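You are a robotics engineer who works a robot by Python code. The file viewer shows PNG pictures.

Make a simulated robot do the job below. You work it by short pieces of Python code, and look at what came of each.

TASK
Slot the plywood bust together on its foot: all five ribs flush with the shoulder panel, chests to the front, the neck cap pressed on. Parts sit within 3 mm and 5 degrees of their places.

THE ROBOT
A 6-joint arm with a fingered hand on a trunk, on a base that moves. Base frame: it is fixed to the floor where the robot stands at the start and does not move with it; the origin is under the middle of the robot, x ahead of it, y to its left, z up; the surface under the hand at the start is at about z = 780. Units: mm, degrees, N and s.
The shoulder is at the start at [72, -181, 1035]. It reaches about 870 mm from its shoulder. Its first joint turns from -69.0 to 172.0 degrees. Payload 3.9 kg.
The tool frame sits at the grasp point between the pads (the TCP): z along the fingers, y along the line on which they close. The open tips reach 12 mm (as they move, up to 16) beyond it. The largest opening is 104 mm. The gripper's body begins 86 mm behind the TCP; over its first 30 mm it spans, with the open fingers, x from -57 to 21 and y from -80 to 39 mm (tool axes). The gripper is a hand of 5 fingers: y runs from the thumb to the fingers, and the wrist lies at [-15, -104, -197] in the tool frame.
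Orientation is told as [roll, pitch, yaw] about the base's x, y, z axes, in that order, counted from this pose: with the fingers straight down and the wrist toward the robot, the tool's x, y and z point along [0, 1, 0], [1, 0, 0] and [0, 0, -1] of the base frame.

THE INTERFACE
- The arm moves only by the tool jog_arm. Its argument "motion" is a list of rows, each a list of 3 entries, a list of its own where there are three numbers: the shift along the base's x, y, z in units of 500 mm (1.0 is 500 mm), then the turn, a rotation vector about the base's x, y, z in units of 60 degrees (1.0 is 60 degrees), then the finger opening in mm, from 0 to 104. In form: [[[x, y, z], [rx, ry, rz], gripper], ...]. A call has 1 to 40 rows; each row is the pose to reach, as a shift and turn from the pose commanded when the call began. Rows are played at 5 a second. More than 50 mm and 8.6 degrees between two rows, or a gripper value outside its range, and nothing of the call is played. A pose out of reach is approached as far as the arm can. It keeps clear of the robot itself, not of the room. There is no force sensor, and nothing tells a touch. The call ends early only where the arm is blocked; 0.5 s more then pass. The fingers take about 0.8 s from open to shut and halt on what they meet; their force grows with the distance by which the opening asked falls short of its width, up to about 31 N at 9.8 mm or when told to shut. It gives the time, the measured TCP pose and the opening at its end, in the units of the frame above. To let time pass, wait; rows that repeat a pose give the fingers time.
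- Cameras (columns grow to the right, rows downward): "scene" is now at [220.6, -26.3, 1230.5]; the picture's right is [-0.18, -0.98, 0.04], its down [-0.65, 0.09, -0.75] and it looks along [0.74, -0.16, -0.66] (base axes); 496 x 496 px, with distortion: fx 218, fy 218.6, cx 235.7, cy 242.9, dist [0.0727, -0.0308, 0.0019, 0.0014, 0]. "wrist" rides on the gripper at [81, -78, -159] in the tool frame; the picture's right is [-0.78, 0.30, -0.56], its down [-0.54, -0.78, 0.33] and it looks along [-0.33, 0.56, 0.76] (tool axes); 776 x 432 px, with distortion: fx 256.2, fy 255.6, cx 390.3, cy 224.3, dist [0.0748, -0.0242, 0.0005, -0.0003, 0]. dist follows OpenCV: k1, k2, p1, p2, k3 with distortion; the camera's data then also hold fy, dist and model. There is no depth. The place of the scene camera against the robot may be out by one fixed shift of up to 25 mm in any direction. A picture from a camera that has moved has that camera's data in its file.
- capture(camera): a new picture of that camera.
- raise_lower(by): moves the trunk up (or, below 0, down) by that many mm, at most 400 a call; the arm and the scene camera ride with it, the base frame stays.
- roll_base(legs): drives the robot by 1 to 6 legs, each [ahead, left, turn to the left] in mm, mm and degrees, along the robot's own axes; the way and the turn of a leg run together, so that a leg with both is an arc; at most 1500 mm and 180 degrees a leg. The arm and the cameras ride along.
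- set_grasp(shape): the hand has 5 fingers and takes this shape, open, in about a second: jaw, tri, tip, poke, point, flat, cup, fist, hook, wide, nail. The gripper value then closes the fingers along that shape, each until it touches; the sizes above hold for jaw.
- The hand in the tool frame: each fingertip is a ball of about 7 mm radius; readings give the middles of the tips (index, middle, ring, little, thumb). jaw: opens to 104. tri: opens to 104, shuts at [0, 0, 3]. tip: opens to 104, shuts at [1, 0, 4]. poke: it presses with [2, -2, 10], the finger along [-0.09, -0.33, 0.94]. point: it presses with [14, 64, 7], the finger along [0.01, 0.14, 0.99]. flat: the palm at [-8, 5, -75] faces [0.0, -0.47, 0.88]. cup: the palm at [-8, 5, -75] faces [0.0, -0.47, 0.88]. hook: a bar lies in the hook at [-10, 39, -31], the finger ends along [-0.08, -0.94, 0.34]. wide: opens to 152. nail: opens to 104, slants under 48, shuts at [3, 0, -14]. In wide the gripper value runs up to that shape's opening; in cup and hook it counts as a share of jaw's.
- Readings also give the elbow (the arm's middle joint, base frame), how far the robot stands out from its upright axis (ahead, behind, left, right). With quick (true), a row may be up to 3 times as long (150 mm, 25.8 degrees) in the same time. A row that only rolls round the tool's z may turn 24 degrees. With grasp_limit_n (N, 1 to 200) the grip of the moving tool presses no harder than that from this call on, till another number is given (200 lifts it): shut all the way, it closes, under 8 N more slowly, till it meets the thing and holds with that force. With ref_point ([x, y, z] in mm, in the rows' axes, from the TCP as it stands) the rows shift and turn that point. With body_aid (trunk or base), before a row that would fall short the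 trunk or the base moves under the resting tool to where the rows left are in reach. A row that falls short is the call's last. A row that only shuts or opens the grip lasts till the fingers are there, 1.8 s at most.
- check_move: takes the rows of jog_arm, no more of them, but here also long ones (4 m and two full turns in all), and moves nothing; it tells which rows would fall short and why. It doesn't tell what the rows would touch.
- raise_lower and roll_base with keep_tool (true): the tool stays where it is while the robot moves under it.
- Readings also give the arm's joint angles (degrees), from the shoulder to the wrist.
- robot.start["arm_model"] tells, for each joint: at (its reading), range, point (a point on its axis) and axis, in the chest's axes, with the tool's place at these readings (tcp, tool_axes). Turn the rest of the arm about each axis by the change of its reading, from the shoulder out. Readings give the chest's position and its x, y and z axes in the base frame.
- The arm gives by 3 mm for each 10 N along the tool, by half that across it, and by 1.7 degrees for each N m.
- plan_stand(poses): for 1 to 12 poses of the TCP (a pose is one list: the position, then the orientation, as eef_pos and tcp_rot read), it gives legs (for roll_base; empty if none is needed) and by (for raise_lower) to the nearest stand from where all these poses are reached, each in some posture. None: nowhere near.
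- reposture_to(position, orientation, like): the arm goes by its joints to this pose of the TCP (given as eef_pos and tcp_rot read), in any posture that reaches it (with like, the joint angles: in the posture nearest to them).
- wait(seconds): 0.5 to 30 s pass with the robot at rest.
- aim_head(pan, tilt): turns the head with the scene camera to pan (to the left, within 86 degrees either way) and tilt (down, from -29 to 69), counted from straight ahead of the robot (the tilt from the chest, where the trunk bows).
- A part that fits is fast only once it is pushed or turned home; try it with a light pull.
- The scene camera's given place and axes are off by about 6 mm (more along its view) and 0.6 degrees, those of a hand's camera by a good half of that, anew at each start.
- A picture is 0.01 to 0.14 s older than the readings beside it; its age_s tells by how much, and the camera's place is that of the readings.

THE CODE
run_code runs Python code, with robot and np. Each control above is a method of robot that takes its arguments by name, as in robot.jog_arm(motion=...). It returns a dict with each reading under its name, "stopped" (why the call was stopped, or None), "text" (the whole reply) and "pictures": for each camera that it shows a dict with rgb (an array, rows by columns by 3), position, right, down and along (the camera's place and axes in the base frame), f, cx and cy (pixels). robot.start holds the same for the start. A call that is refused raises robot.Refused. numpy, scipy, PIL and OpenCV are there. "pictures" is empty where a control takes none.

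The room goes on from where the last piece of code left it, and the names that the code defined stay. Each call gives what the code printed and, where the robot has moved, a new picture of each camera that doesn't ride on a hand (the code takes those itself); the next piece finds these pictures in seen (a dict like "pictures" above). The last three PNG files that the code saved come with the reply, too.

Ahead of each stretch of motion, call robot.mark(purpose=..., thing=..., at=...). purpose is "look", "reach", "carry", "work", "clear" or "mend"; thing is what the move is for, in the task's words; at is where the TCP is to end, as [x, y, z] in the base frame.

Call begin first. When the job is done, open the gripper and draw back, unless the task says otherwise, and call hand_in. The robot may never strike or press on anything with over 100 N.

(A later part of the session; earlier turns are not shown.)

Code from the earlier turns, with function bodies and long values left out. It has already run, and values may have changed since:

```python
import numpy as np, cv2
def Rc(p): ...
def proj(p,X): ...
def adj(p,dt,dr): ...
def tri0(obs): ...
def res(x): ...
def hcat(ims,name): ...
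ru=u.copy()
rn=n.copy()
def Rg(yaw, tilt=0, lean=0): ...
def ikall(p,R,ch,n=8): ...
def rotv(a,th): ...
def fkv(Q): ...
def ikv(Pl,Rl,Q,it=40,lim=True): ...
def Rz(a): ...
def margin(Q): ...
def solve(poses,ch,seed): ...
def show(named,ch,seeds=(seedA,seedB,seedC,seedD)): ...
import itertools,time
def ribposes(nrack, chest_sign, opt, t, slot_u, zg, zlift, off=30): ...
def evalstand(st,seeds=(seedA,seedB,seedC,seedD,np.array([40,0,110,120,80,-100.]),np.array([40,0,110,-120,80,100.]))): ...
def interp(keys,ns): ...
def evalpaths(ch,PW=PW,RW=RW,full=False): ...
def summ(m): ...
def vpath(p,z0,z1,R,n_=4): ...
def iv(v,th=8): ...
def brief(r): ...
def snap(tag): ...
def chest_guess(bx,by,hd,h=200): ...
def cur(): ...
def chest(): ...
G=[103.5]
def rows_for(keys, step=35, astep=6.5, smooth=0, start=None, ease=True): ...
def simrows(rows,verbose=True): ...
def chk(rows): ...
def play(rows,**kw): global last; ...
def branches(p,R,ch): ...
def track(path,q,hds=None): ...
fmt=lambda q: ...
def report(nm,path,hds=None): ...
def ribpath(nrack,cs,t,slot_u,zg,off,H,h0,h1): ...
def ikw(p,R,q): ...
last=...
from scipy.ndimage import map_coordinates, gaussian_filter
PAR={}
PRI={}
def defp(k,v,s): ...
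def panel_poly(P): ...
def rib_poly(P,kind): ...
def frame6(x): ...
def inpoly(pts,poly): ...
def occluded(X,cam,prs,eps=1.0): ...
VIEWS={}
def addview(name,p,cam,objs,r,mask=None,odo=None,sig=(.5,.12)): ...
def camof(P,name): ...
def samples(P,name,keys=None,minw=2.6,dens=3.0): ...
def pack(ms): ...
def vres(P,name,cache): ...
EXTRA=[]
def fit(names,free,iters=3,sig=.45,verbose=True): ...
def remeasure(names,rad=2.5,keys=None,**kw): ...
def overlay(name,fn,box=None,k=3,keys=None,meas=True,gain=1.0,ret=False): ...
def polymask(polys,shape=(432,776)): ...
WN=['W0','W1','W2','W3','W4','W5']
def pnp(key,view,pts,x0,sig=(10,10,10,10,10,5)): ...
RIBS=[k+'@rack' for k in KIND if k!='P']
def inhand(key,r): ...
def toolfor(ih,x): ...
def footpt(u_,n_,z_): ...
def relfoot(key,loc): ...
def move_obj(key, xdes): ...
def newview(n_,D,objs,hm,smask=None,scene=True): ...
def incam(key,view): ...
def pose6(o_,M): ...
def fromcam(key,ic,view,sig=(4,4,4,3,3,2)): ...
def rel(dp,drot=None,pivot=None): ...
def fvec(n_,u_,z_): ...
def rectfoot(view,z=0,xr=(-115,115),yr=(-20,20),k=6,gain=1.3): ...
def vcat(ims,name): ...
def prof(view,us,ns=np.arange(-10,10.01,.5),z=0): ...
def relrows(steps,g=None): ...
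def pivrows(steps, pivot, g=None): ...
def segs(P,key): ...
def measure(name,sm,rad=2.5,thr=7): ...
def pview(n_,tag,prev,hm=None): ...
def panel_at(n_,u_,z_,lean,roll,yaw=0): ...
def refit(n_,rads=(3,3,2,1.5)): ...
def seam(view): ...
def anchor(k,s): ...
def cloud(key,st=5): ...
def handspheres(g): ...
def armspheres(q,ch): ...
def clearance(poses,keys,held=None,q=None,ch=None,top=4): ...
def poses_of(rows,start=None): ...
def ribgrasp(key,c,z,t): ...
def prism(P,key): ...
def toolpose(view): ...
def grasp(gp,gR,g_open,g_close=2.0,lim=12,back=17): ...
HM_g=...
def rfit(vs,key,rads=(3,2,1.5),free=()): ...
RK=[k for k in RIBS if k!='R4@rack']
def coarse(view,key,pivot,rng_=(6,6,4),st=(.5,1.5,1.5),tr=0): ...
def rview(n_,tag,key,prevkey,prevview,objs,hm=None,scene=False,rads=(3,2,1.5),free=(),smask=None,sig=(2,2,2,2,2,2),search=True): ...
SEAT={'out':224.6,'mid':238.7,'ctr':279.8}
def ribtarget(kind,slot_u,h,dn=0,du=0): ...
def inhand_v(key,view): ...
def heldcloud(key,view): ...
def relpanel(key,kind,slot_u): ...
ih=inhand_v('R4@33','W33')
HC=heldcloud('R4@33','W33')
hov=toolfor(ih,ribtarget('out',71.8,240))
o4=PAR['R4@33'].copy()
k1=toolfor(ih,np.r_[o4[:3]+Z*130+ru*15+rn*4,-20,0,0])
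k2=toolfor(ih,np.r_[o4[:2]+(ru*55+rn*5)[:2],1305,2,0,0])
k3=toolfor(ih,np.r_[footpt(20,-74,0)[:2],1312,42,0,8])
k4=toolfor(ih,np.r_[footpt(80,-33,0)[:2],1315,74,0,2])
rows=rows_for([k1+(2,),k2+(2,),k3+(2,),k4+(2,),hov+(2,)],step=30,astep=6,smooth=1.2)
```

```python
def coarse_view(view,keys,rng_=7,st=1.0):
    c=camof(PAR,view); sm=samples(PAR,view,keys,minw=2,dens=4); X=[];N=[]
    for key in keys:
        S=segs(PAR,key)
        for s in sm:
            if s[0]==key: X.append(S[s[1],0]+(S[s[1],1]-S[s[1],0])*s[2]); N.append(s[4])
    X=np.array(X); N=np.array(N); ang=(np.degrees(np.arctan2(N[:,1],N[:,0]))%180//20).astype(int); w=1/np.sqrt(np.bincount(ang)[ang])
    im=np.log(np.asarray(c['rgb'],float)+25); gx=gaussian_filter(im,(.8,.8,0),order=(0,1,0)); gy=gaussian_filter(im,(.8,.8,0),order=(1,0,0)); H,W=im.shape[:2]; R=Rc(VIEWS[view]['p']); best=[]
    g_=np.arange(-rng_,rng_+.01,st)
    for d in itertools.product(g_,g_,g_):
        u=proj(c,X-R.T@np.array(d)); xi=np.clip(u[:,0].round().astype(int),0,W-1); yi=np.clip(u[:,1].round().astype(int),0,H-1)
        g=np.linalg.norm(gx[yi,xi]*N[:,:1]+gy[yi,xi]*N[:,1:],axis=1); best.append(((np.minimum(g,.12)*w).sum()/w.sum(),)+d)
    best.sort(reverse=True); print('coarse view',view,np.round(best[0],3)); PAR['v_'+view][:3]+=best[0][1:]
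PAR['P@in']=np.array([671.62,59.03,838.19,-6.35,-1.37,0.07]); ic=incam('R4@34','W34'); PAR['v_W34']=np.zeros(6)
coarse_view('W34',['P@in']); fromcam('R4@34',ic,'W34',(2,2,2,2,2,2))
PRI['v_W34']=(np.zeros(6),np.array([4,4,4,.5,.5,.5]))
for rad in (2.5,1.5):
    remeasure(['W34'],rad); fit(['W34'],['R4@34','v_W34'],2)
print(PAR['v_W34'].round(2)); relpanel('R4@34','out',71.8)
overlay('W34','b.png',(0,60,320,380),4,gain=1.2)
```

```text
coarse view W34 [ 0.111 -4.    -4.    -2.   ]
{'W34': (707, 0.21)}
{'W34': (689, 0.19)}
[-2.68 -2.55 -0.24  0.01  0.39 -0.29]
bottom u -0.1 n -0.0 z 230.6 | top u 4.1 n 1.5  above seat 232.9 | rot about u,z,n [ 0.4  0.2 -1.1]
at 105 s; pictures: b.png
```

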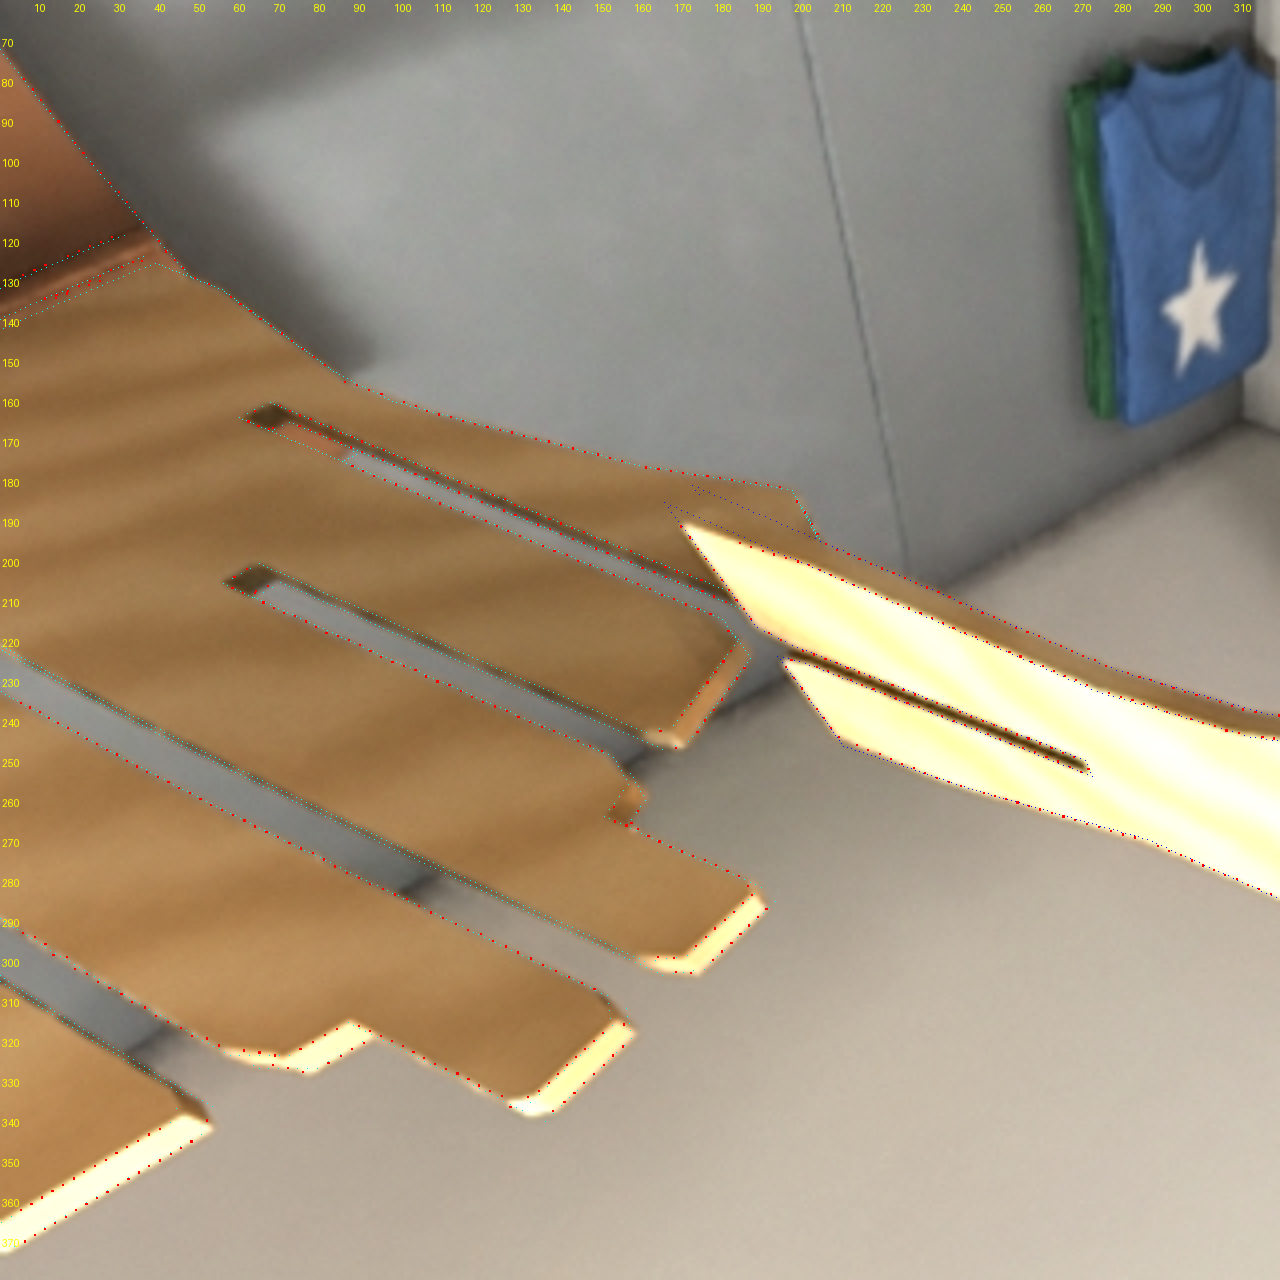

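```python
def contact_in_cam(key,view,loc):
    c=camof(PAR,view); o_,M=frame6(PAR[key]); return Rc(c)@(o_+M@loc-c['position'])
def tie(k1,v1,k2,v2,loc,s=.7):
    def f(P):
        out=[]
        for k,v in ((k1,v1),(k2,v2)):
            c=camof(P,v); o_,M=frame6(P[k]); out.append(Rc(c)@(o_+M@loc-c['position']))
        return (out[0]-out[1])/s
    return f
# relock W31..W33 along the vertical
for v in ('W31','W32','W33'):
    PRI['v_'+v]=(np.zeros(6),np.array([1.2]*3+[.2]*3))
PRI['v_W34']=(np.zeros(6),np.array([1.2]*3+[.2]*3))
ic=incam('R4@33','W33'); PAR['v_W33']=np.zeros(6); coarse_view('W33',['R1@rack','R2@rack','R3@rack','R5@rack'],5); fromcam('R4@33',ic,'W33',(2,2,2,2,2,2))
PAR['v_W32']=np.zeros(6); coarse_view('W32',['R1@rack','R2@rack','R3@rack','R5@rack'],5)
PAR['v_W31']=np.zeros(6); coarse_view('W31',['R1@rack','R2@rack','R3@rack','R5@rack'],5)
VS=WN+['S0','S1','W30','S30','W31','W32','W33','W34']
for v in VS:
    if v[0]=='W': PRI['v_'+v]=(np.zeros(6),np.array([1.]*3+[.17]*3))
PAR['out'][14]=38; PRI['out'][0][14]=38
loc=np.array([32,-45,0.])
EXTRA[:]=[tie('R4@32','W32','R4@33','W33',loc),tie('R4@32','W32','R4@34','W34',loc),lambda P:(P['R4@32'][[0,1,2,5]]-P['R4@rack'][[0,1,2,5]])/np.array([2.5,1,.2,.1])]
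for k in ('R4@32','R4@33','R4@34'): anchor(k,[4,4,4,3,3,3])
anchor('P@in',[2,2,2,1,1,1]); t0=time.time()
for rad in (2.5,1.5):
    remeasure(['W31','W32','W33','W34'],rad); fit(VS,['mW','mS','shS','odo0','foot','P@in','rack','P@rack','mid','out','ctr','rslot','R4@32','R4@33','R4@34']+RIBS+['v_'+v for v in VS],1,verbose=rad<2)
print(time.time()-t0); EXTRA[:]=[]
for k in ['mW','foot','P@in','rack','rslot','out','mid','ctr']+RIBS: print(k,PAR[k].round(2))
for v in VS: print(v,PAR['v_'+v].round(2))
relpanel('R4@34','out',71.8)
overlay('W34','b.png',(130,150,440,340),5,gain=1.); overlay('W33','a.png',(100,100,460,432),4,gain=1.2)
```

```text
coarse view W33 [ 0.1 -2.  -1.   0. ]
coarse view W32 [ 0.108 -2.     0.     1.   ]
coarse view W31 [ 0.113  0.    -1.     0.   ]
{'W0': (536, 0.22), 'W1': (240, 0.21), 'W2': (153, 0.26), 'W3': (425, 0.17), 'W4': (508, 0.27), 'W5': (504, 0.23), 'S0': (239, 0.13), 'S1': (187, 0.18), 'W30': (853, 0.25), 'S30': (115, 0.22), 'W31': (1177, 0.25), 'W32': (1010, 0.15), 'W33': (1132, 0.17), 'W34': (686, 0.15)}
10.517179250717163
mW [ 0.19 -0.47  0.36  0.   -0.16 -0.04]
foot [674.15  59.96  -6.32 819.27]
P@in [673.13  59.96 839.15  -6.5   -1.42   0.12]
rack [ 558.23 -204.39  -18.85  788.07]
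rslot [  3.13   5.38   8.83 108.11 145.74 178.17]
out [  12.65    0.     31.77  -15.07   42.29  -28.76   51.49  -45.52   53.41  -64.68   38.57 -104.04   34.64 -133.98   42.2  -227.57  -38.2  -227.    -37.15 -189.62  -25.4  -135.9   -27.6  -100.22
  -31.68  -53.71  -26.55  -18.07  -11.43    0.  ]
mid [  12.67    0.     45.61  -26.8    74.93  -57.66   77.68  -79.67   58.34 -113.81   49.76 -147.45   54.44 -194.74   56.   -239.99  -56.   -240.    -52.23 -199.99  -37.61 -148.68  -39.   -119.61
  -45.71  -66.58  -38.    -30.24  -11.2     0.  ]
ctr [  22.08    0.     21.75  -36.45   82.45  -99.87   86.86 -118.16   65.04 -153.46   54.2  -187.24   60.42 -234.98   62.   -280.01  -62.   -280.    -57.73 -240.13  -41.04 -188.1   -42.36 -159.75
  -51.25 -108.76  -43.03  -70.53  -21.37  -35.7   -21.34    0.  ]
R1@rack [ 463.98 -172.06 1026.12  161.25   -0.01    0.48]
R2@rack [ 501.67 -185.81 1012.75  -18.76    0.     -0.04]
R3@rack [ 539.71 -197.81 1066.6   161.08    0.01    0.12]
R4@rack [ 577.56 -210.9  1012.36  -18.76   -0.03   -0.15]
R5@rack [ 615.47 -223.23 1025.51  161.1    -0.14   -0.48]
W0 [-0.22  0.62 -0.49 -0.01  0.06  0.03]
W1 [-0.2  -0.46  0.53 -0.02  0.03  0.06]
W2 [ 0.28  0.9   1.21  0.15 -0.09  0.25]
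W3 [ 0.2   0.72  0.66  0.1  -0.13  0.05]
W4 [ 1.65  1.22  0.92  0.06 -0.06  0.02]
W5 [ 0.54  0.58 -0.17 -0.05 -0.14 -0.05]
S0 [ 0.08  0.14  0.16  0.07 -0.07  0.03]
S1 [-0.03  0.07  0.11  0.03  0.    0.02]
W30 [ 1.32 -1.36 -1.17  0.06  0.2  -0.22]
S30 [-0.03 -0.27 -0.39 -0.16  0.05 -0.1 ]
W31 [ 0.36 -0.57 -1.1  -0.1  -0.13  0.04]
W32 [-0.82  0.07 -0.49 -0.11 -0.01 -0.02]
W33 [-2.14 -0.34 -0.71 -0.2  -0.05  0.04]
W34 [-0.95 -1.43  0.86  0.12  0.28 -0.19]
bottom u -0.2 n -0.1 z 230.7 | top u 3.9 n 1.1  above seat 233.6 | rot about u,z,n [ 0.3  0.3 -1. ]
at 105 s; pictures: b.png, a.png
```

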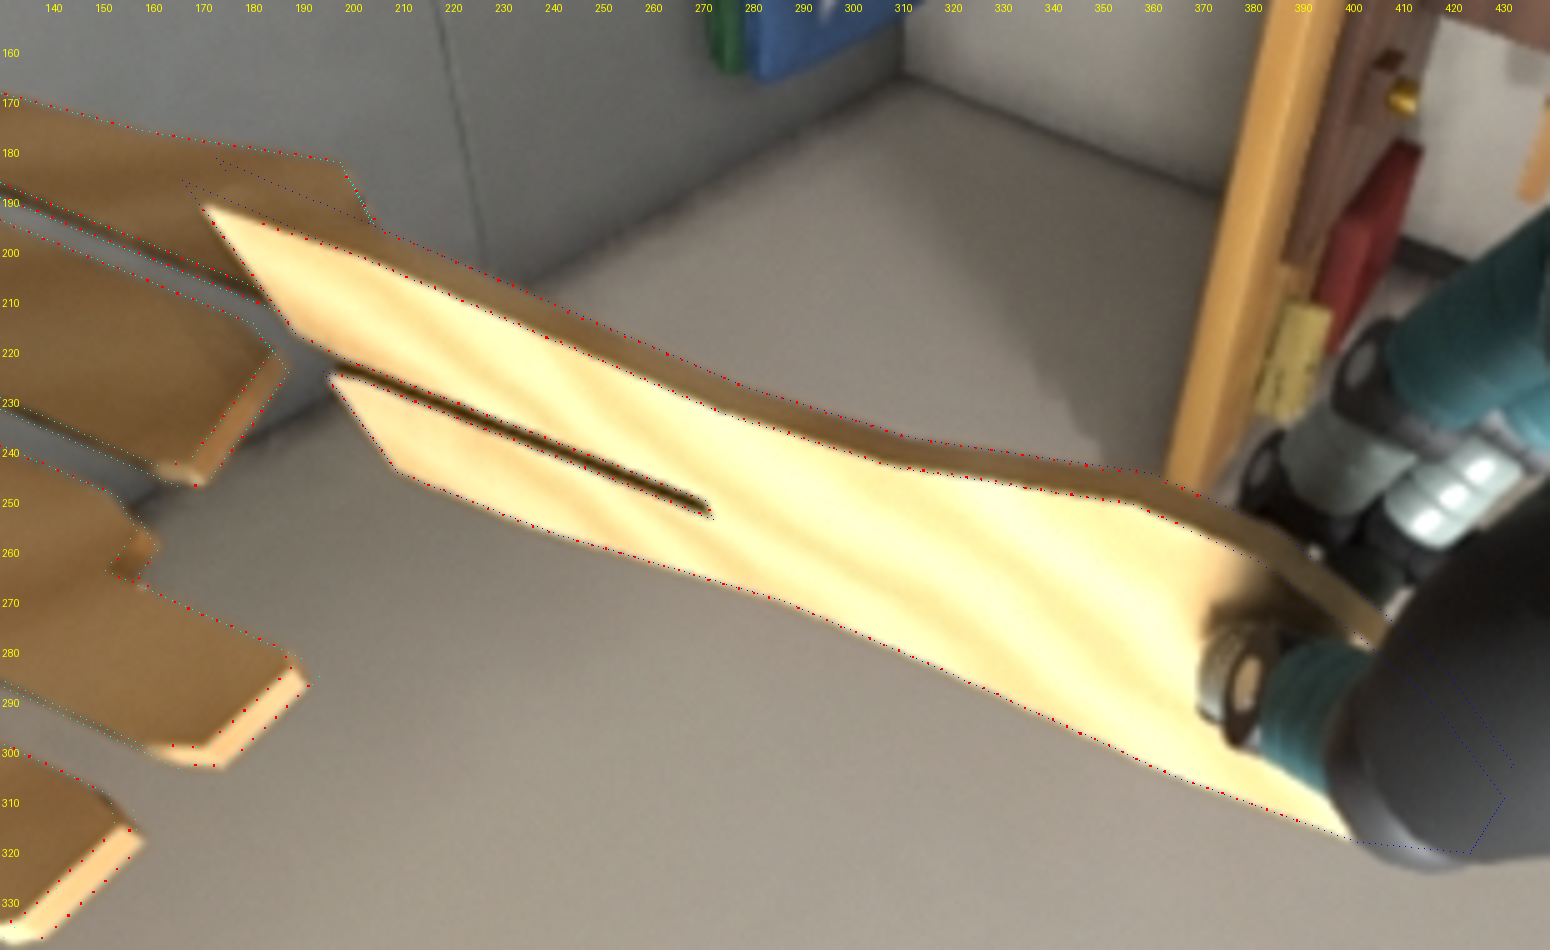

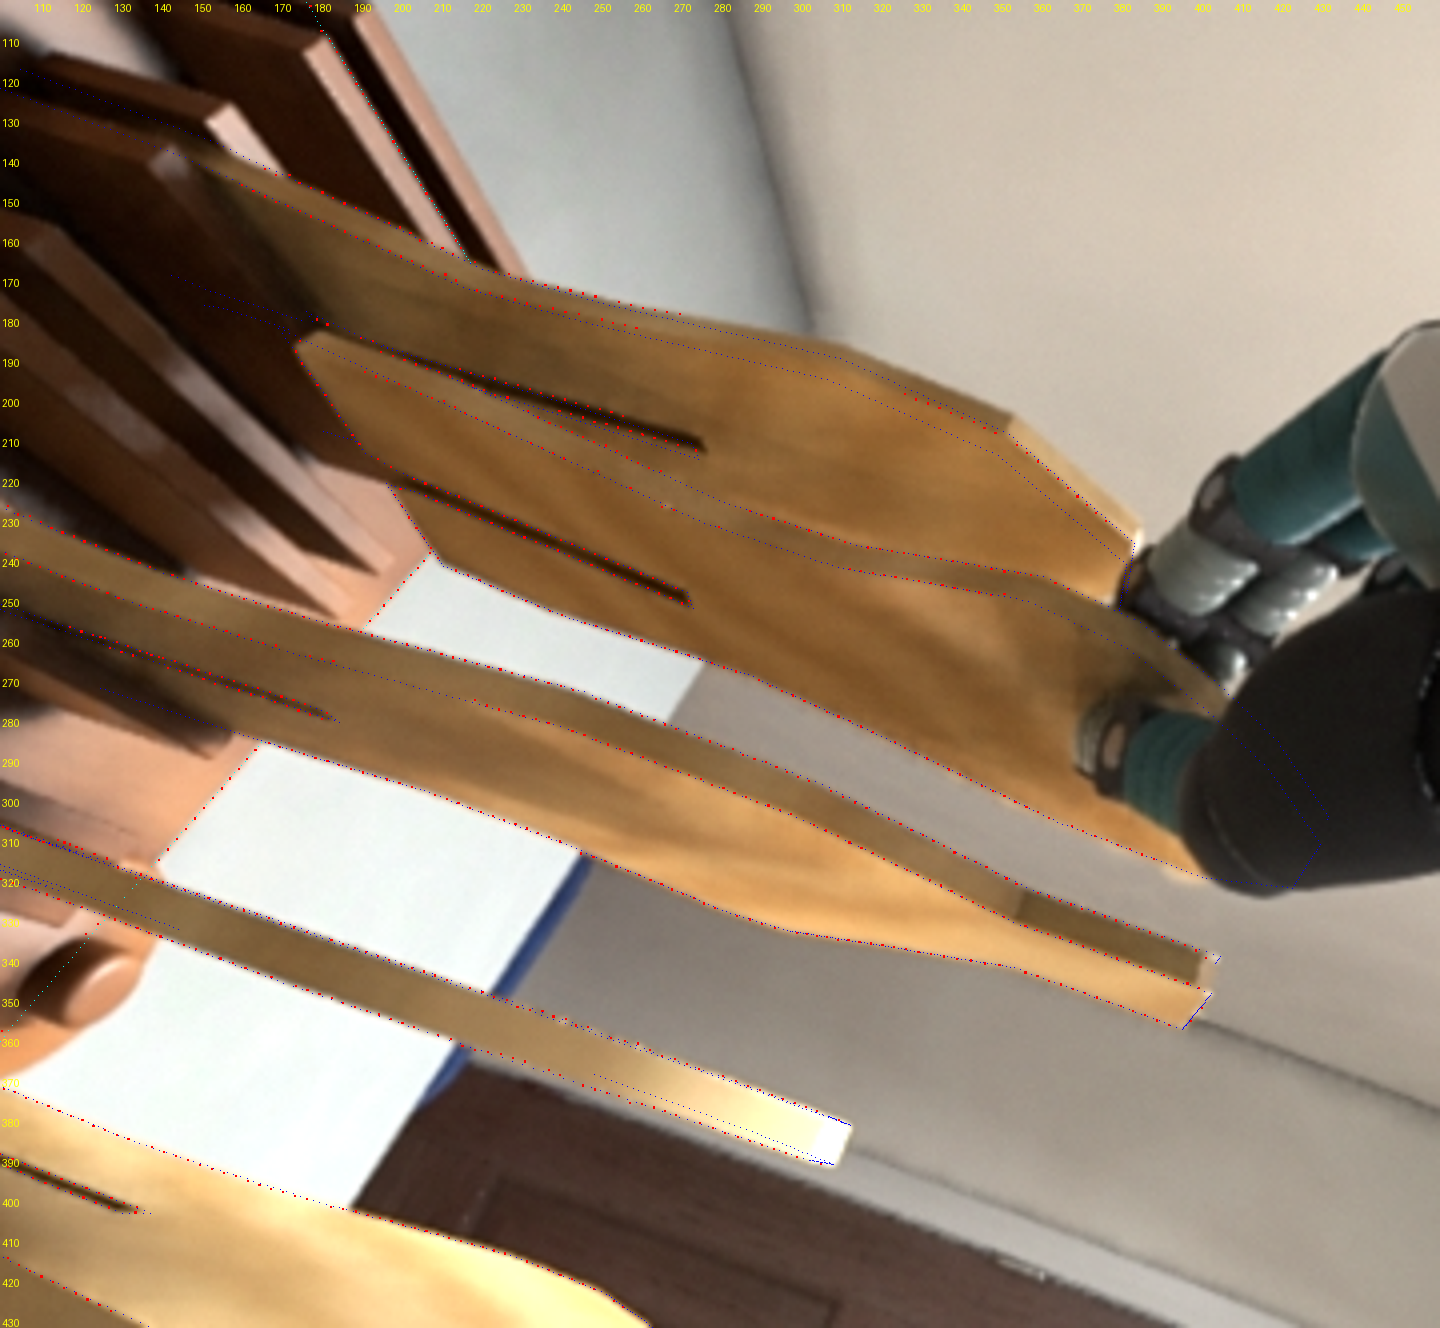

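```python
def slide(key,view,kind,su,h1,step=14,first=6,dn=0,du=0,g=None):
    ih=inhand_v(key,view); b,t,E=relpanel(key,kind,su); h0=t[1]-SEAT[kind]; g=G[0] if g is None else g
    ks=[toolfor(ih,ribtarget(kind,su,h,dn,du))+(g,) for h in ((h0-first,h1) if h0-first>h1 else (h1,))]
    st=toolpose(view)
    r1=rows_for(ks[:1],step=3.5,astep=1.0,start=st,ease=False)
    if len(ks)>1:
        p0,Rs=st; (pa,Ra,_),(pb,Rb,_)=ks; L=np.linalg.norm(pb-pa); n_=int(np.ceil(L/step))+1; w=np.ones(n_); w[0]=.55; w[-1]=.45 if n_>1 else 1
        for s in np.cumsum(w)/w.sum(): r1.append([list(map(float,(pa+(pb-pa)*s-p0)/500)),r1[-1][1],float(g)])
    return r1
def iview(n_,tag,nm,prev,kind,su,objs,show=True,box=(20,80,460,400),search=False):
    key='%s@%d'%(nm,n_); D=snap(tag); v='W%d'%n_; newview(n_,D,list(objs)+[key],HM_g,scene=False); PRI['v_'+v]=(np.zeros(6),np.array([1.5]*3+[.25]*3))
    ic=incam('%s@%d'%(nm,prev),'W%d'%prev); PAR['v_'+v]=PAR['v_W%d'%prev].copy(); fromcam(key,ic,v,(2,2,2,2,2,2))
    coarse_view(v,['P@in'],4); fromcam(key,ic,v,(2,2,2,2,2,2))
    if search: coarse(v,key,cur()[0]+cur()[1][:,2]*3)
    anchor('P@in',[.4,.4,.2,.3,.6,.15]); EXTRA[:]=[tie('%s@%d'%(nm,prev),'W%d'%prev,key,v,LOC[nm],1.0)]
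    rfit([v],key,(2.5,2,1.5),['P@in']); EXTRA[:]=[]
    out=relpanel(key,kind,su)
    if show: overlay(v,'b.png',box,3.4,gain=1.)
    return out
LOC={'R4':loc}
rows=slide('R4@34','W34','out',71.8,170)
if chk(rows):
    play(rows); iview(35,'R4in1','R4',34,'out',71.8,['foot','P@in'])
```

```text
bottom u -0.2 n -0.1 z 230.7 | top u 3.9 n 1.1  above seat 233.6 | rot about u,z,n [ 0.3  0.3 -1. ]
rows 8 min margin 14.9 max dq 1.7 err 0.0 end [ 50.   5. 109.  31. -94. -85.]
every row is in reach
{'stopped': None, 'time': 106.8, 'eef_pos': [637.4, 132.9, 1196.2], 'tcp_rot': [-61.2, 4.4, 89.9], 'finger_gap': 0.0, 'joint angles': [50.0, 4.2, 0.0, 108.8, 30.3, -94.5, -85.3], 'robot x, y, heading': [-22.3, 212.8, 9.6], 'chest position': [-42.6, 207.5, 1251.5], 'head pan, tilt': [-33.0, 36.0], 'trunk travel left (down, up)': [-355.0, 103.0]}
coarse view W35 [ 0.107  2.    -1.    -2.   ]
{'W35': (763, 0.14)}
R4@35 [ 672.83  131.28 1234.81   84.56   -0.34   -1.49] [1.11 0.8  0.47 0.15 0.13 0.21] v [-0.06 -1.22 -0.47 -0.03  0.15 -0.21]
P@in [673.3   59.72 839.16  -6.34  -1.41   0.1 ]
tips in part [[36.7, -47.7, 6.5], [29.3, -32.0, 7.2], [24.7, -15.8, 6.4], [26.4, 3.1, 5.8], [34.3, -39.2, -9.8]]
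bottom u 1.0 n 1.7 z 168.0 | top u -0.0 n 1.3  above seat 171.0 | rot about u,z,n [-0.1  0.9  0.3]
at 107 s; pictures: scene, b.png
```

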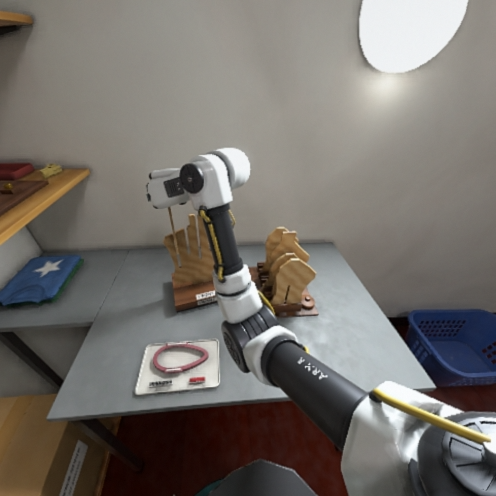

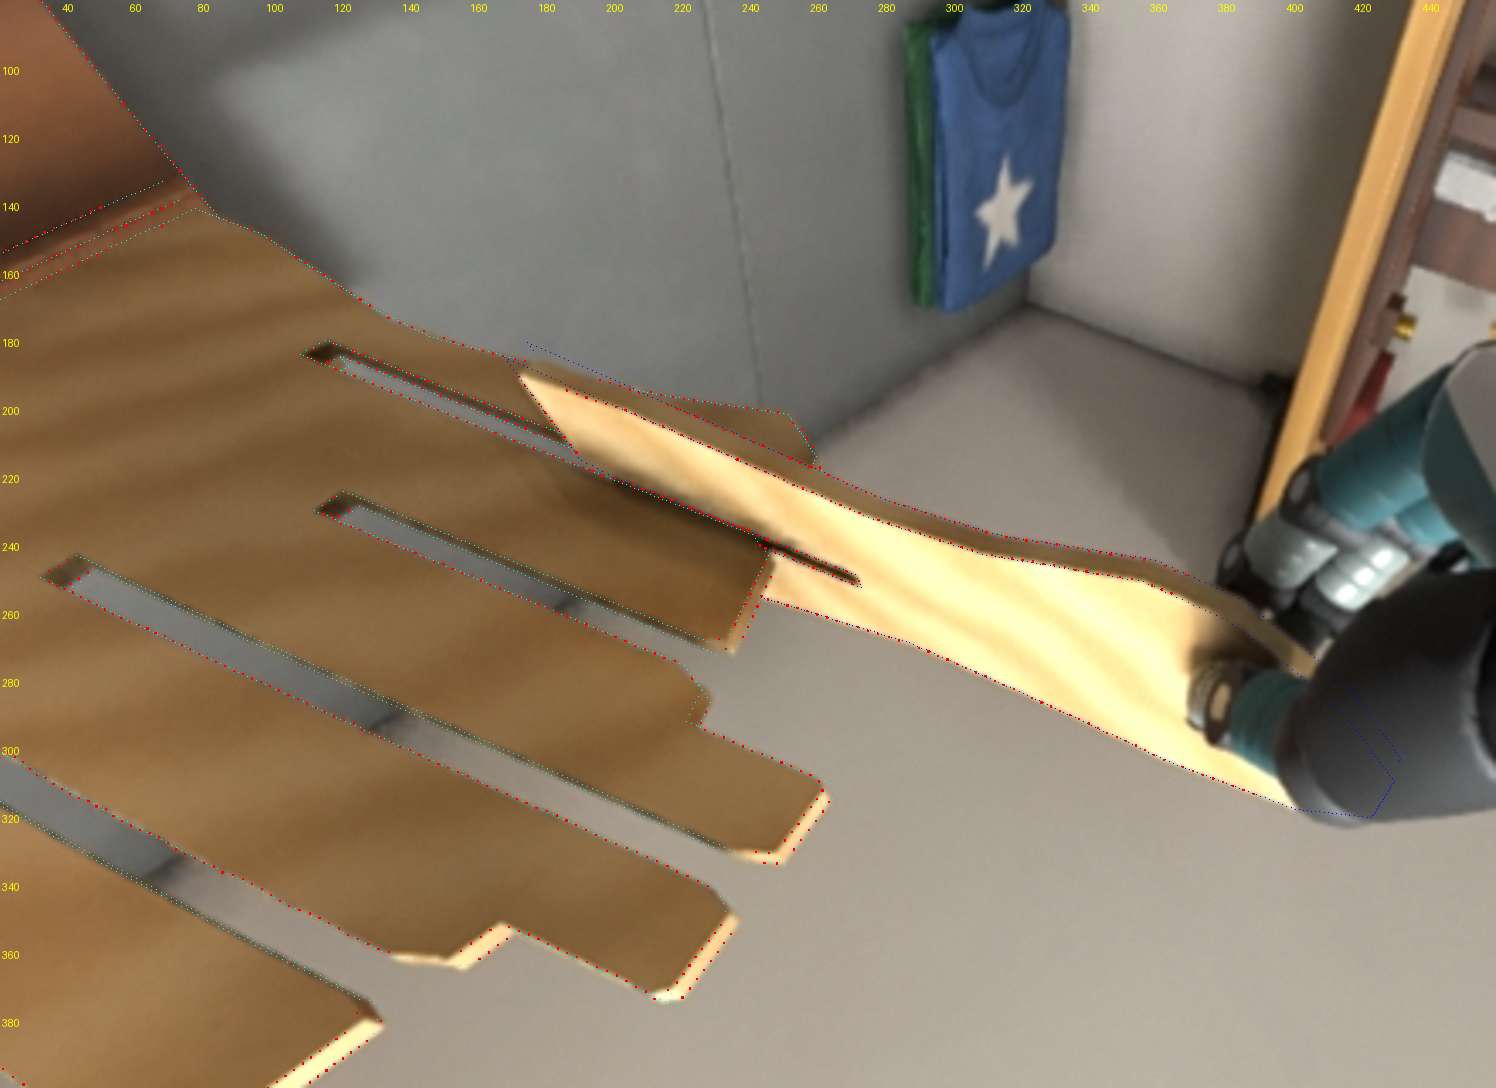

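```python
rows=slide('R4@35','W35','out',71.8,90,step=16,first=4,dn=.8,du=.4)
if chk(rows):
    play(rows); iview(36,'R4in2','R4',35,'out',71.8,['foot','P@in'],show=False); overlay('W36','b.png',(130,140,430,340),5,gain=1.1)
```

```text
bottom u 1.0 n 1.7 z 168.0 | top u -0.0 n 1.3  above seat 171.0 | rot about u,z,n [-0.1  0.9  0.3]
rows 8 min margin 20.9 max dq 2.1 err 0.0 end [ 39.   4. 109.  29. -85. -89.]
every row is in reach
{'stopped': None, 'time': 108.8, 'eef_pos': [636.0, 135.2, 1113.6], 'tcp_rot': [-61.0, 4.3, 89.1], 'finger_gap': 0.0, 'joint angles': [38.9, 3.4, 0.0, 109.9, 28.7, -85.4, -89.4], 'robot x, y, heading': [-22.3, 212.8, 9.6], 'chest position': [-42.8, 207.4, 1251.5], 'head pan, tilt': [-33.0, 36.0], 'trunk travel left (down, up)': [-355.0, 103.0]}
coarse view W36 [ 0.112 -1.     0.    -1.   ]
{'W36': (621, 0.14)}
R4@36 [ 671.65  132.89 1152.86   83.69   -0.12   -1.41] [1.05 0.68 0.47 0.16 0.13 0.21] v [-0.91 -0.59 -1.08 -0.05  0.15 -0.16]
P@in [673.52  59.64 839.18  -6.49  -1.53   0.08]
tips in part [[37.0, -48.9, 5.7], [29.6, -33.1, 6.4], [24.9, -17.0, 5.5], [26.6, 1.9, 4.9], [34.5, -40.4, -10.5]]
bottom u 1.4 n -2.3 z 86.2 | top u 1.2 n -1.8  above seat 89.1 | rot about u,z,n [0.1 0.2 0. ]
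at 109 s; pictures: scene, b.png
```

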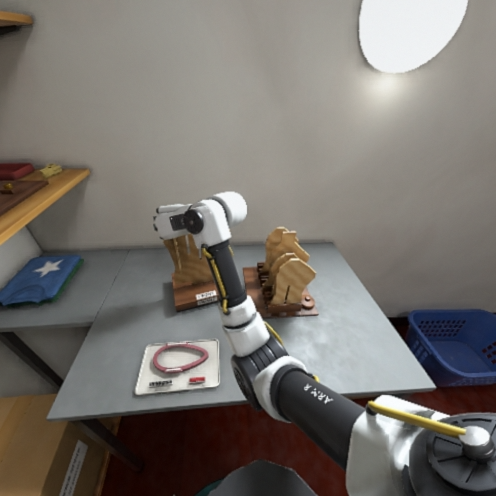

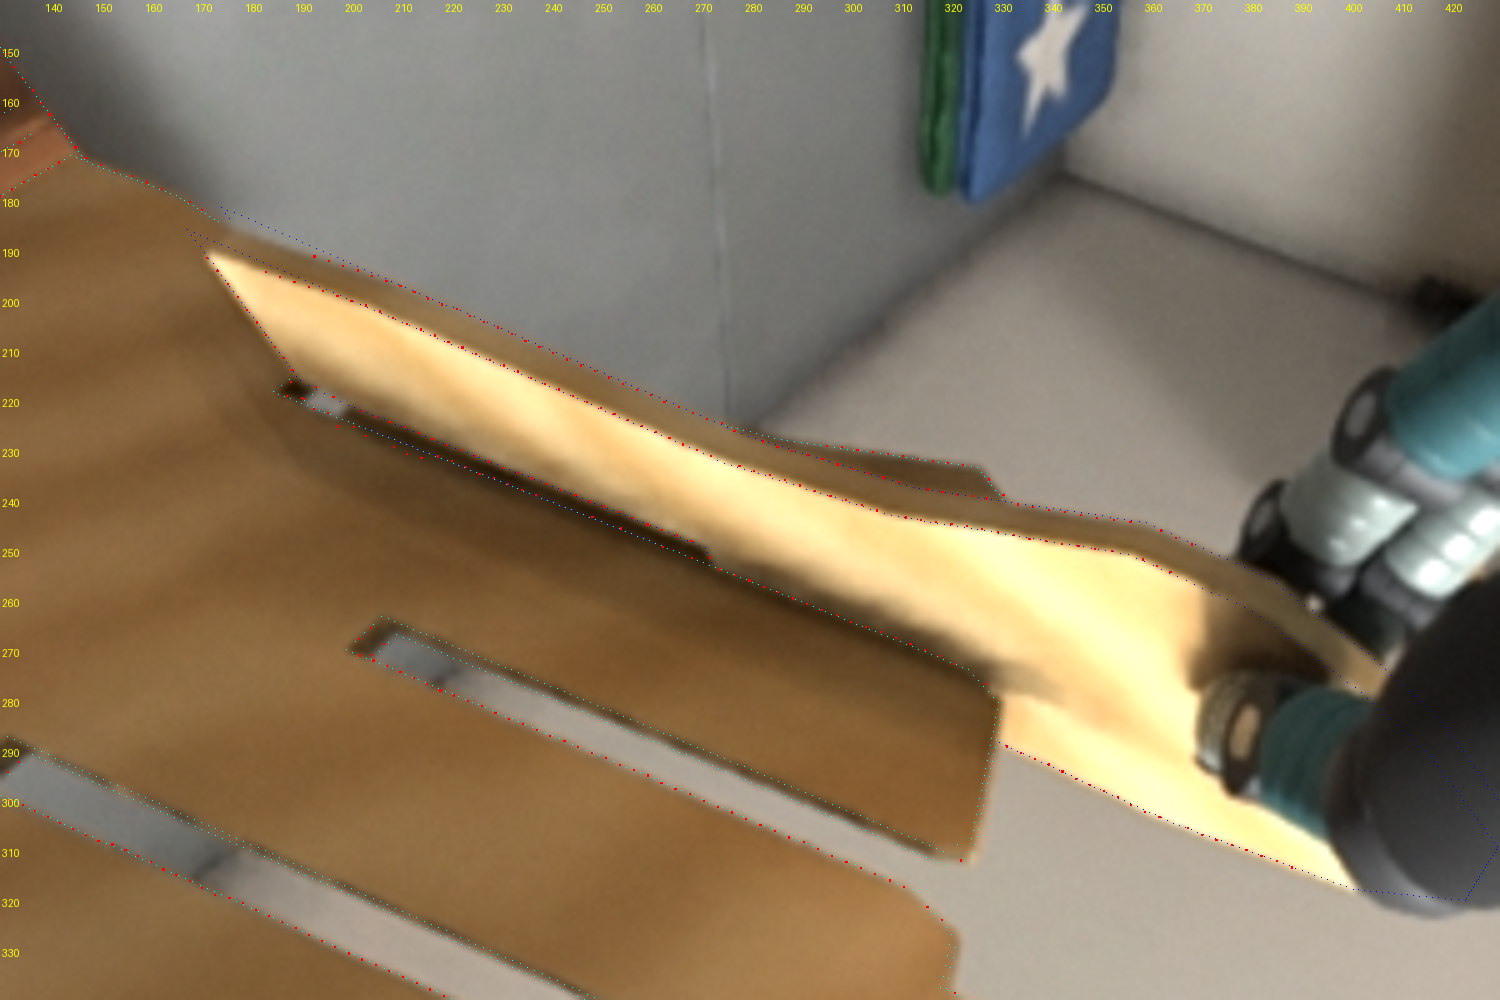

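```python
def inslot(key,su,zs,s=.2):
    def f(P):
        oP,MP=frame6(P['P@in']); o_,M=frame6(P[key])
        return np.array([((o_+M@np.array([0,z,0.])-oP)@MP[:,0]-su)/s for z in zs])
    return f
def iview(n_,tag,nm,prev,kind,su,objs,show=True,box=(130,140,430,340),search=False,zs=None,k=5,scene=False):
    key='%s@%d'%(nm,n_); D=snap(tag); v='W%d'%n_; newview(n_,D,list(objs)+[key],HM_g,scene=False); PRI['v_'+v]=(np.zeros(6),np.array([1.5]*3+[.25]*3))
    ic=incam('%s@%d'%(nm,prev),'W%d'%prev); PAR['v_'+v]=PAR['v_W%d'%prev].copy(); fromcam(key,ic,v,(2,2,2,2,2,2))
    coarse_view(v,['P@in'],4); fromcam(key,ic,v,(3,3,3,2,2,2))
    if search: coarse(v,key,cur()[0]+cur()[1][:,2]*3)
    anchor('P@in',[.4,.4,.2,.3,.6,.15]); EXTRA[:]=[tie('%s@%d'%(nm,prev),'W%d'%prev,key,v,LOC[nm],1.5)]+([inslot(key,su,zs)] if zs else [])
    rfit([v],key,(2.5,2,1.5),['P@in']); EXTRA[:]=[]
    out=relpanel(key,kind,su)
    if show: overlay(v,'b.png',box,k,gain=1.1)
    return out
PAR['out'][14]=38.5
EXTRA[:]=[inslot('R4@36',71.8,(-100,-220))]; PRI['R4@36']=(PAR['R4@36'].copy(),np.array([5,5,5,2,2,2.])); rfit(['W36'],'R4@36',(1.5,1.5),[]); EXTRA[:]=[]
rows=slide('R4@36','W36','out',71.8,86,first=6)
print(np.round(np.array([r[0] for r in rows])*500,1))
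play(rows); iview(37,'R4in3','R4',36,'out',71.8,['foot','P@in'],zs=(-100,-220))
```

```text
{'W36': (627, 0.17)}
{'W36': (632, 0.14)}
R4@36 [ 669.28  132.12 1155.46   83.72   -0.05   -1.15] [0.7  0.25 0.38 0.13 0.09 0.17] v [-0.93 -0.58 -1.1  -0.06  0.15 -0.15]
tips in part [[34.5, -51.7, 6.8], [27.2, -35.9, 7.5], [22.6, -19.7, 6.6], [24.4, -0.8, 5.9], [32.1, -43.2, -9.5]]
bottom u 0.1 n -5.5 z 88.8 | top u 0.2 n -4.0  above seat 91.8 | rot about u,z,n [ 0.4  0.2 -0. ]
[[ 1.5 -0.2 -2. ]
 [ 2.9 -0.3 -3.9]
 [ 4.4 -0.5 -5.9]]
{'stopped': None, 'time': 109.7, 'eef_pos': [642.3, 133.4, 1107.8], 'tcp_rot': [-61.4, 4.5, 88.7], 'finger_gap': 0.0, 'joint angles': [38.6, 3.3, 0.0, 108.6, 28.1, -83.8, -90.2], 'robot x, y, heading': [-22.3, 212.8, 9.6], 'chest position': [-42.8, 207.5, 1251.5], 'head pan, tilt': [-33.0, 36.0], 'trunk travel left (down, up)': [-355.0, 103.0]}
coarse view W37 [ 0.113  1.     0.    -1.   ]
{'W37': (639, 0.13)}
R4@37 [ 675.64  131.01 1148.96   83.06   -0.21   -1.11] [1.02 0.67 0.43 0.17 0.14 0.21] v [-0.3  -0.49 -1.22 -0.04  0.22 -0.08]
P@in [673.52  59.71 839.16  -6.56  -1.62   0.09]
tips in part [[34.5, -50.6, 5.5], [27.3, -34.8, 6.3], [22.8, -18.6, 5.6], [24.7, 0.3, 5.0], [32.0, -42.0, -10.7]]
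bottom u 0.2 n 0.7 z 82.2 | top u -0.2 n 2.7  above seat 85.1 | rot about u,z,n [ 0.5 -0.4  0.1]
at 110 s; pictures: scene, b.png
```

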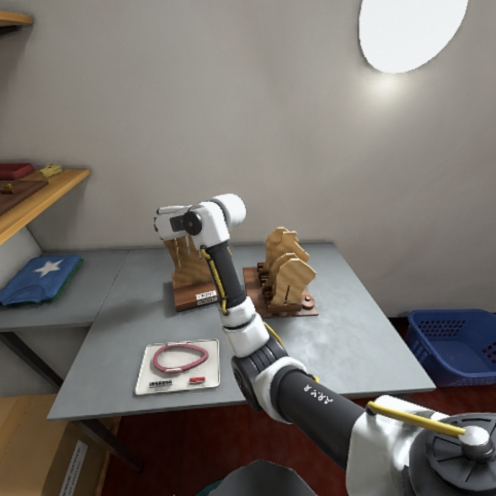

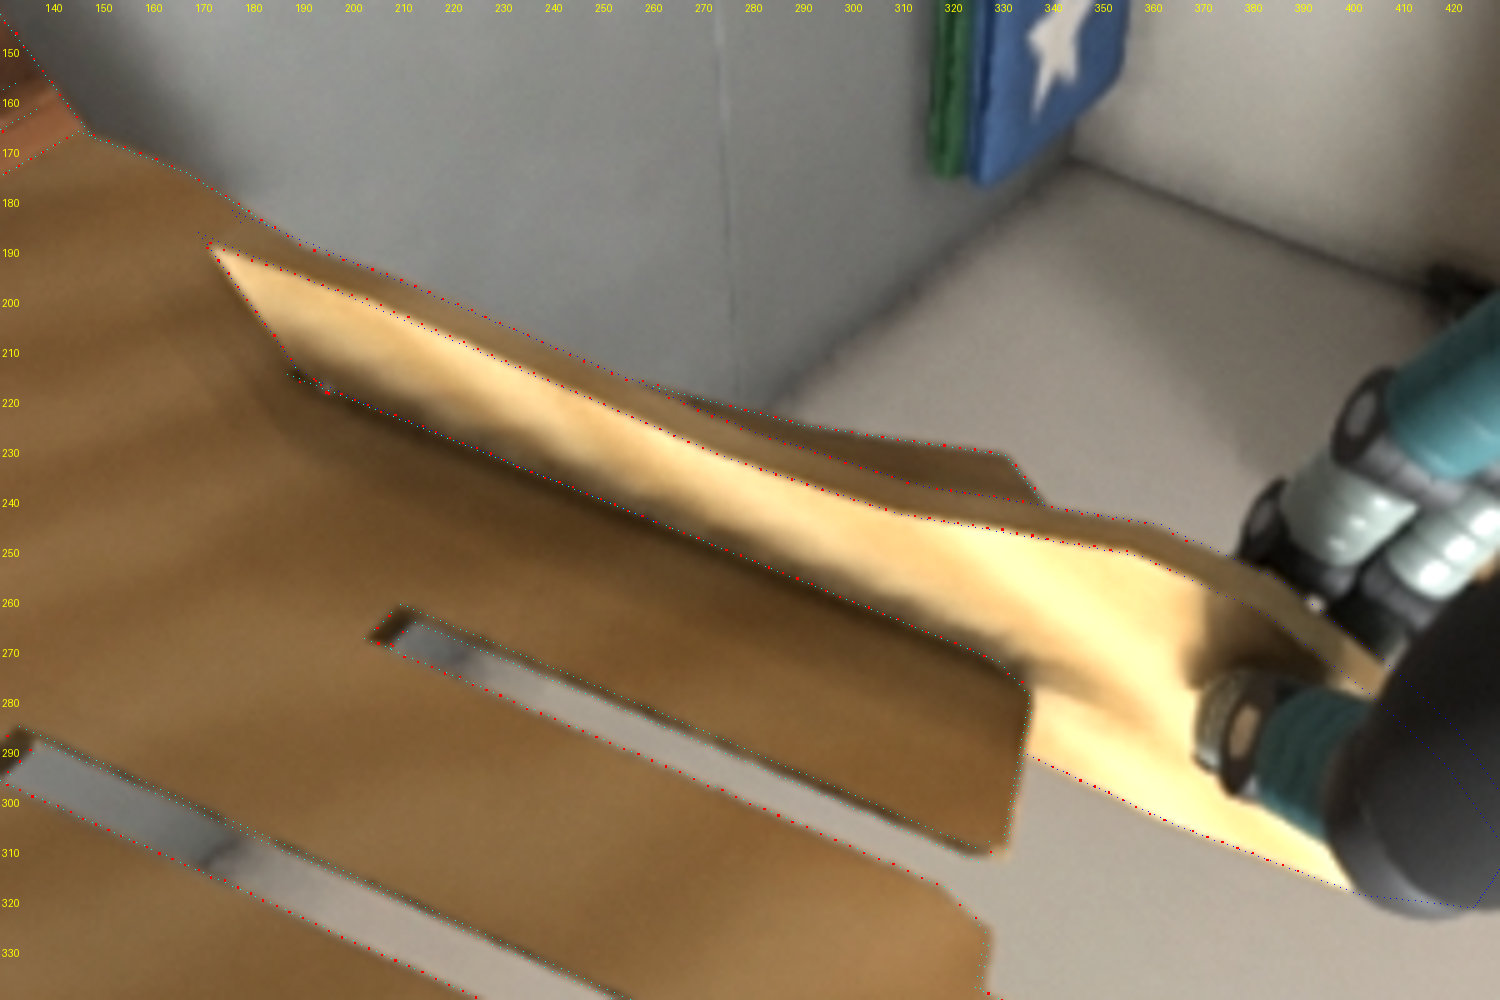

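```python
rows=slide('R4@37','W37','out',71.8,62,step=8,first=4,dn=.4)
play(rows); iview(38,'R4in4','R4',37,'out',71.8,['foot','P@in'],zs=(-100,-220))
```

```text
bottom u 0.2 n 0.7 z 82.2 | top u -0.2 n 2.7  above seat 85.1 | rot about u,z,n [ 0.5 -0.4  0.1]
{'stopped': None, 'time': 111.4, 'eef_pos': [641.8, 133.6, 1084.7], 'tcp_rot': [-61.8, 4.6, 89.1], 'finger_gap': 0.0, 'joint angles': [35.6, 3.9, 0.0, 108.3, 29.2, -80.6, -92.0], 'robot x, y, heading': [-22.3, 212.8, 9.6], 'chest position': [-42.9, 207.6, 1251.5], 'head pan, tilt': [-33.0, 36.0], 'trunk travel left (down, up)': [-355.0, 103.0]}
coarse view W38 [ 0.104  1.    -4.    -1.   ]
{'W38': (605, 0.23)}
R4@38 [ 674.51  129.79 1125.72   83.69   -0.42   -1.77] [0.99 0.64 0.44 0.17 0.13 0.22] v [-0.05 -3.09 -0.61  0.15  0.19 -0.14]
P@in [673.53  59.42 839.13  -6.67  -0.77   0.3 ]
tips in part [[35.4, -50.6, 9.0], [28.1, -34.8, 9.8], [23.5, -18.6, 9.1], [25.4, 0.3, 8.6], [33.0, -41.9, -7.2]]
bottom u 0.2 n 0.6 z 58.8 | top u -0.3 n -3.4  above seat 61.7 | rot about u,z,n [-1.   0.4  0.1]
at 111 s; pictures: scene, b.png
```

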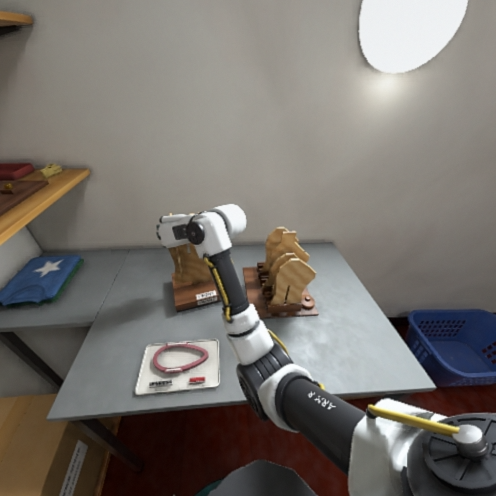

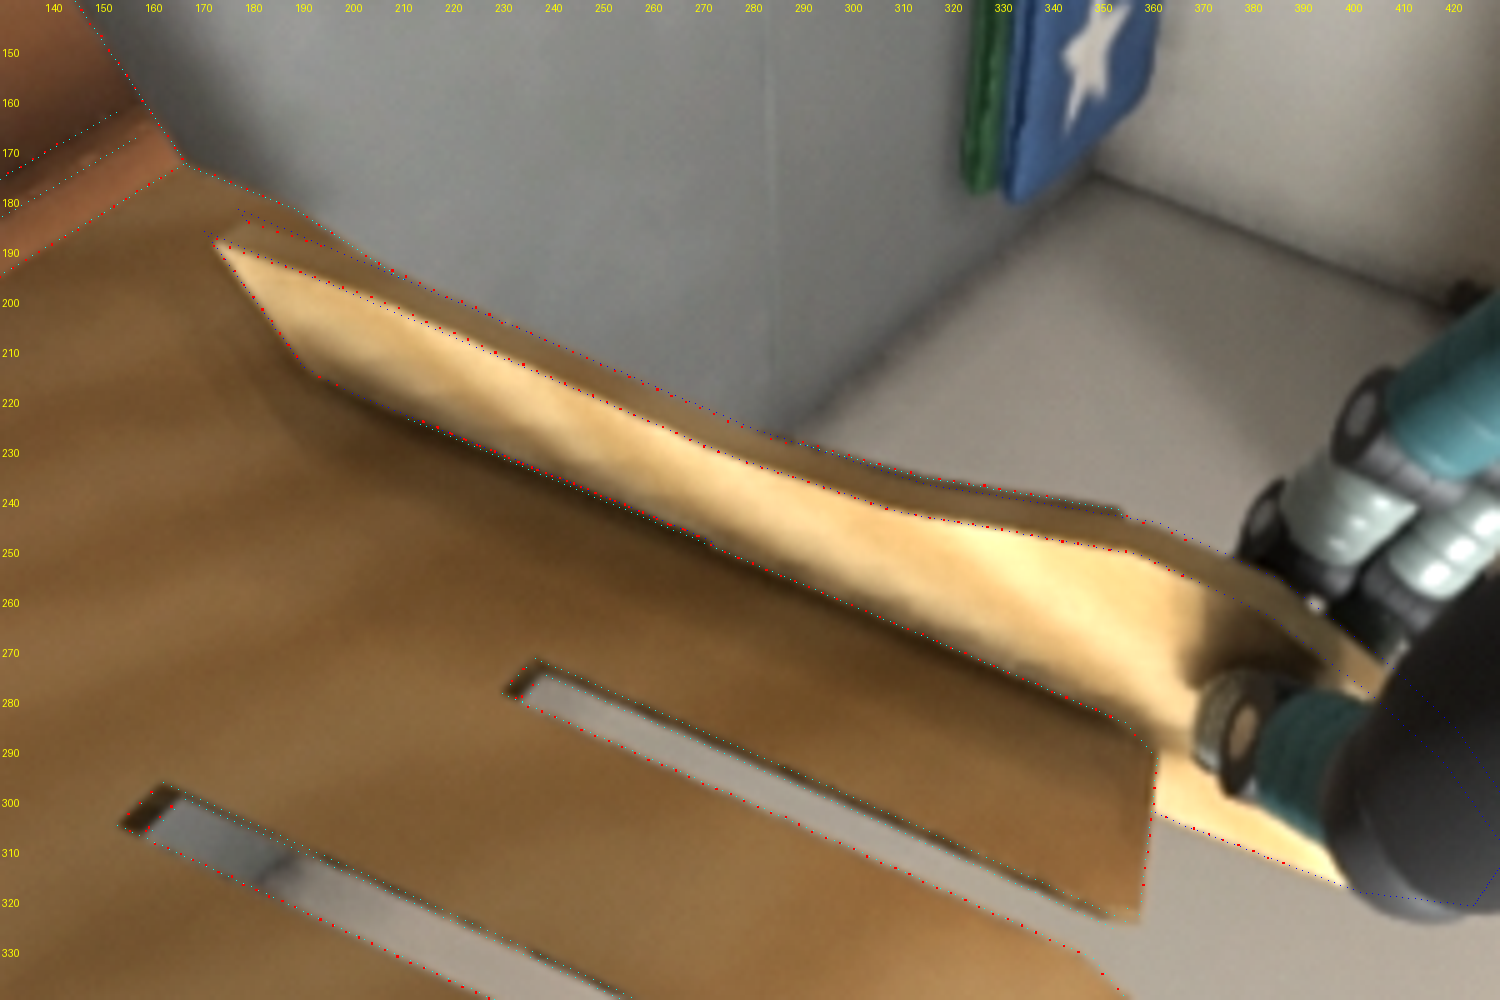

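```python
PAR['P@in']=np.array([673.4,59.7,839.16,-6.5,-1.45,0.09]); PAR['v_W38']=PAR['v_W37'].copy(); fromcam('R4@38',incam('R4@37','W37'),'W38',(2,2,2,2,2,2))
anchor('P@in',[.4,.4,.2,.3,.6,.15]); EXTRA[:]=[inslot('R4@38',71.8,(-100,-220))]; rfit(['W38'],'R4@38',(2,1.5),['P@in']); EXTRA[:]=[]; b,t,E=relpanel('R4@38','out',71.8)
h=t[1]-SEAT['out']; ax=-frame6(PAR['P@in'])[1][:,1]
play(relrows([ax*(h+2)*s for s in (.12,.33,.55,.75,.88,.96,1)])); iview(39,'R4seat','R4',38,'out',71.8,['foot','P@in'],zs=(-100,-220),box=(130,140,460,380),k=4.5)
```

```text
{'W38': (348, 0.26)}
R4@38 [ 683.45  130.01 1122.84   82.73   -0.18   -0.21] [1.   0.62 0.44 0.21 0.14 0.22] v [ 0.18 -0.92 -2.85  0.09  0.02 -0.48]
P@in [673.68  59.59 839.17  -6.99  -2.91   0.07]
tips in part [[43.5, -47.0, 4.8], [36.7, -31.0, 5.5], [32.5, -14.7, 4.7], [34.8, 4.1, 4.0], [41.1, -38.4, -11.5]]
bottom u 0.1 n 4.8 z 55.8 | top u -0.3 n 15.5  above seat 58.6 | rot about u,z,n [ 2.7 -0.3  0.1]
{'stopped': None, 'time': 113.1, 'eef_pos': [646.0, 133.2, 1023.7], 'tcp_rot': [-61.9, 4.5, 89.1], 'finger_gap': 0.0, 'joint angles': [29.6, 3.8, 0.0, 105.1, 30.0, -72.4, -96.3], 'robot x, y, heading': [-22.3, 212.8, 9.6], 'chest position': [-43.0, 209.7, 1251.3], 'head pan, tilt': [-33.0, 36.0], 'trunk travel left (down, up)': [-355.0, 103.0]}
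coarse view W39 [ 0.086  1.    -4.    -2.   ]
{'W39': (480, 0.13)}
R4@39 [ 679.17  131.32 1061.7    81.97   -0.09   -0.25] [0.99 0.6  0.53 0.43 0.15 0.24] v [-0.74 -5.42 -4.17  0.15  0.1   0.01]
P@in [671.94  60.17 838.89  -5.79  -1.61   0.12]
tips in part [[38.5, -49.1, 5.4], [31.8, -33.1, 6.3], [26.8, -16.6, 6.7], [30.1, 2.0, 4.9], [35.9, -40.5, -10.8]]
bottom u 0.0 n 0.9 z -4.9 | top u 0.2 n 6.3  above seat -2.0 | rot about u,z,n [ 1.3 -2.2 -0.1]
at 113 s; pictures: scene, b.png
```

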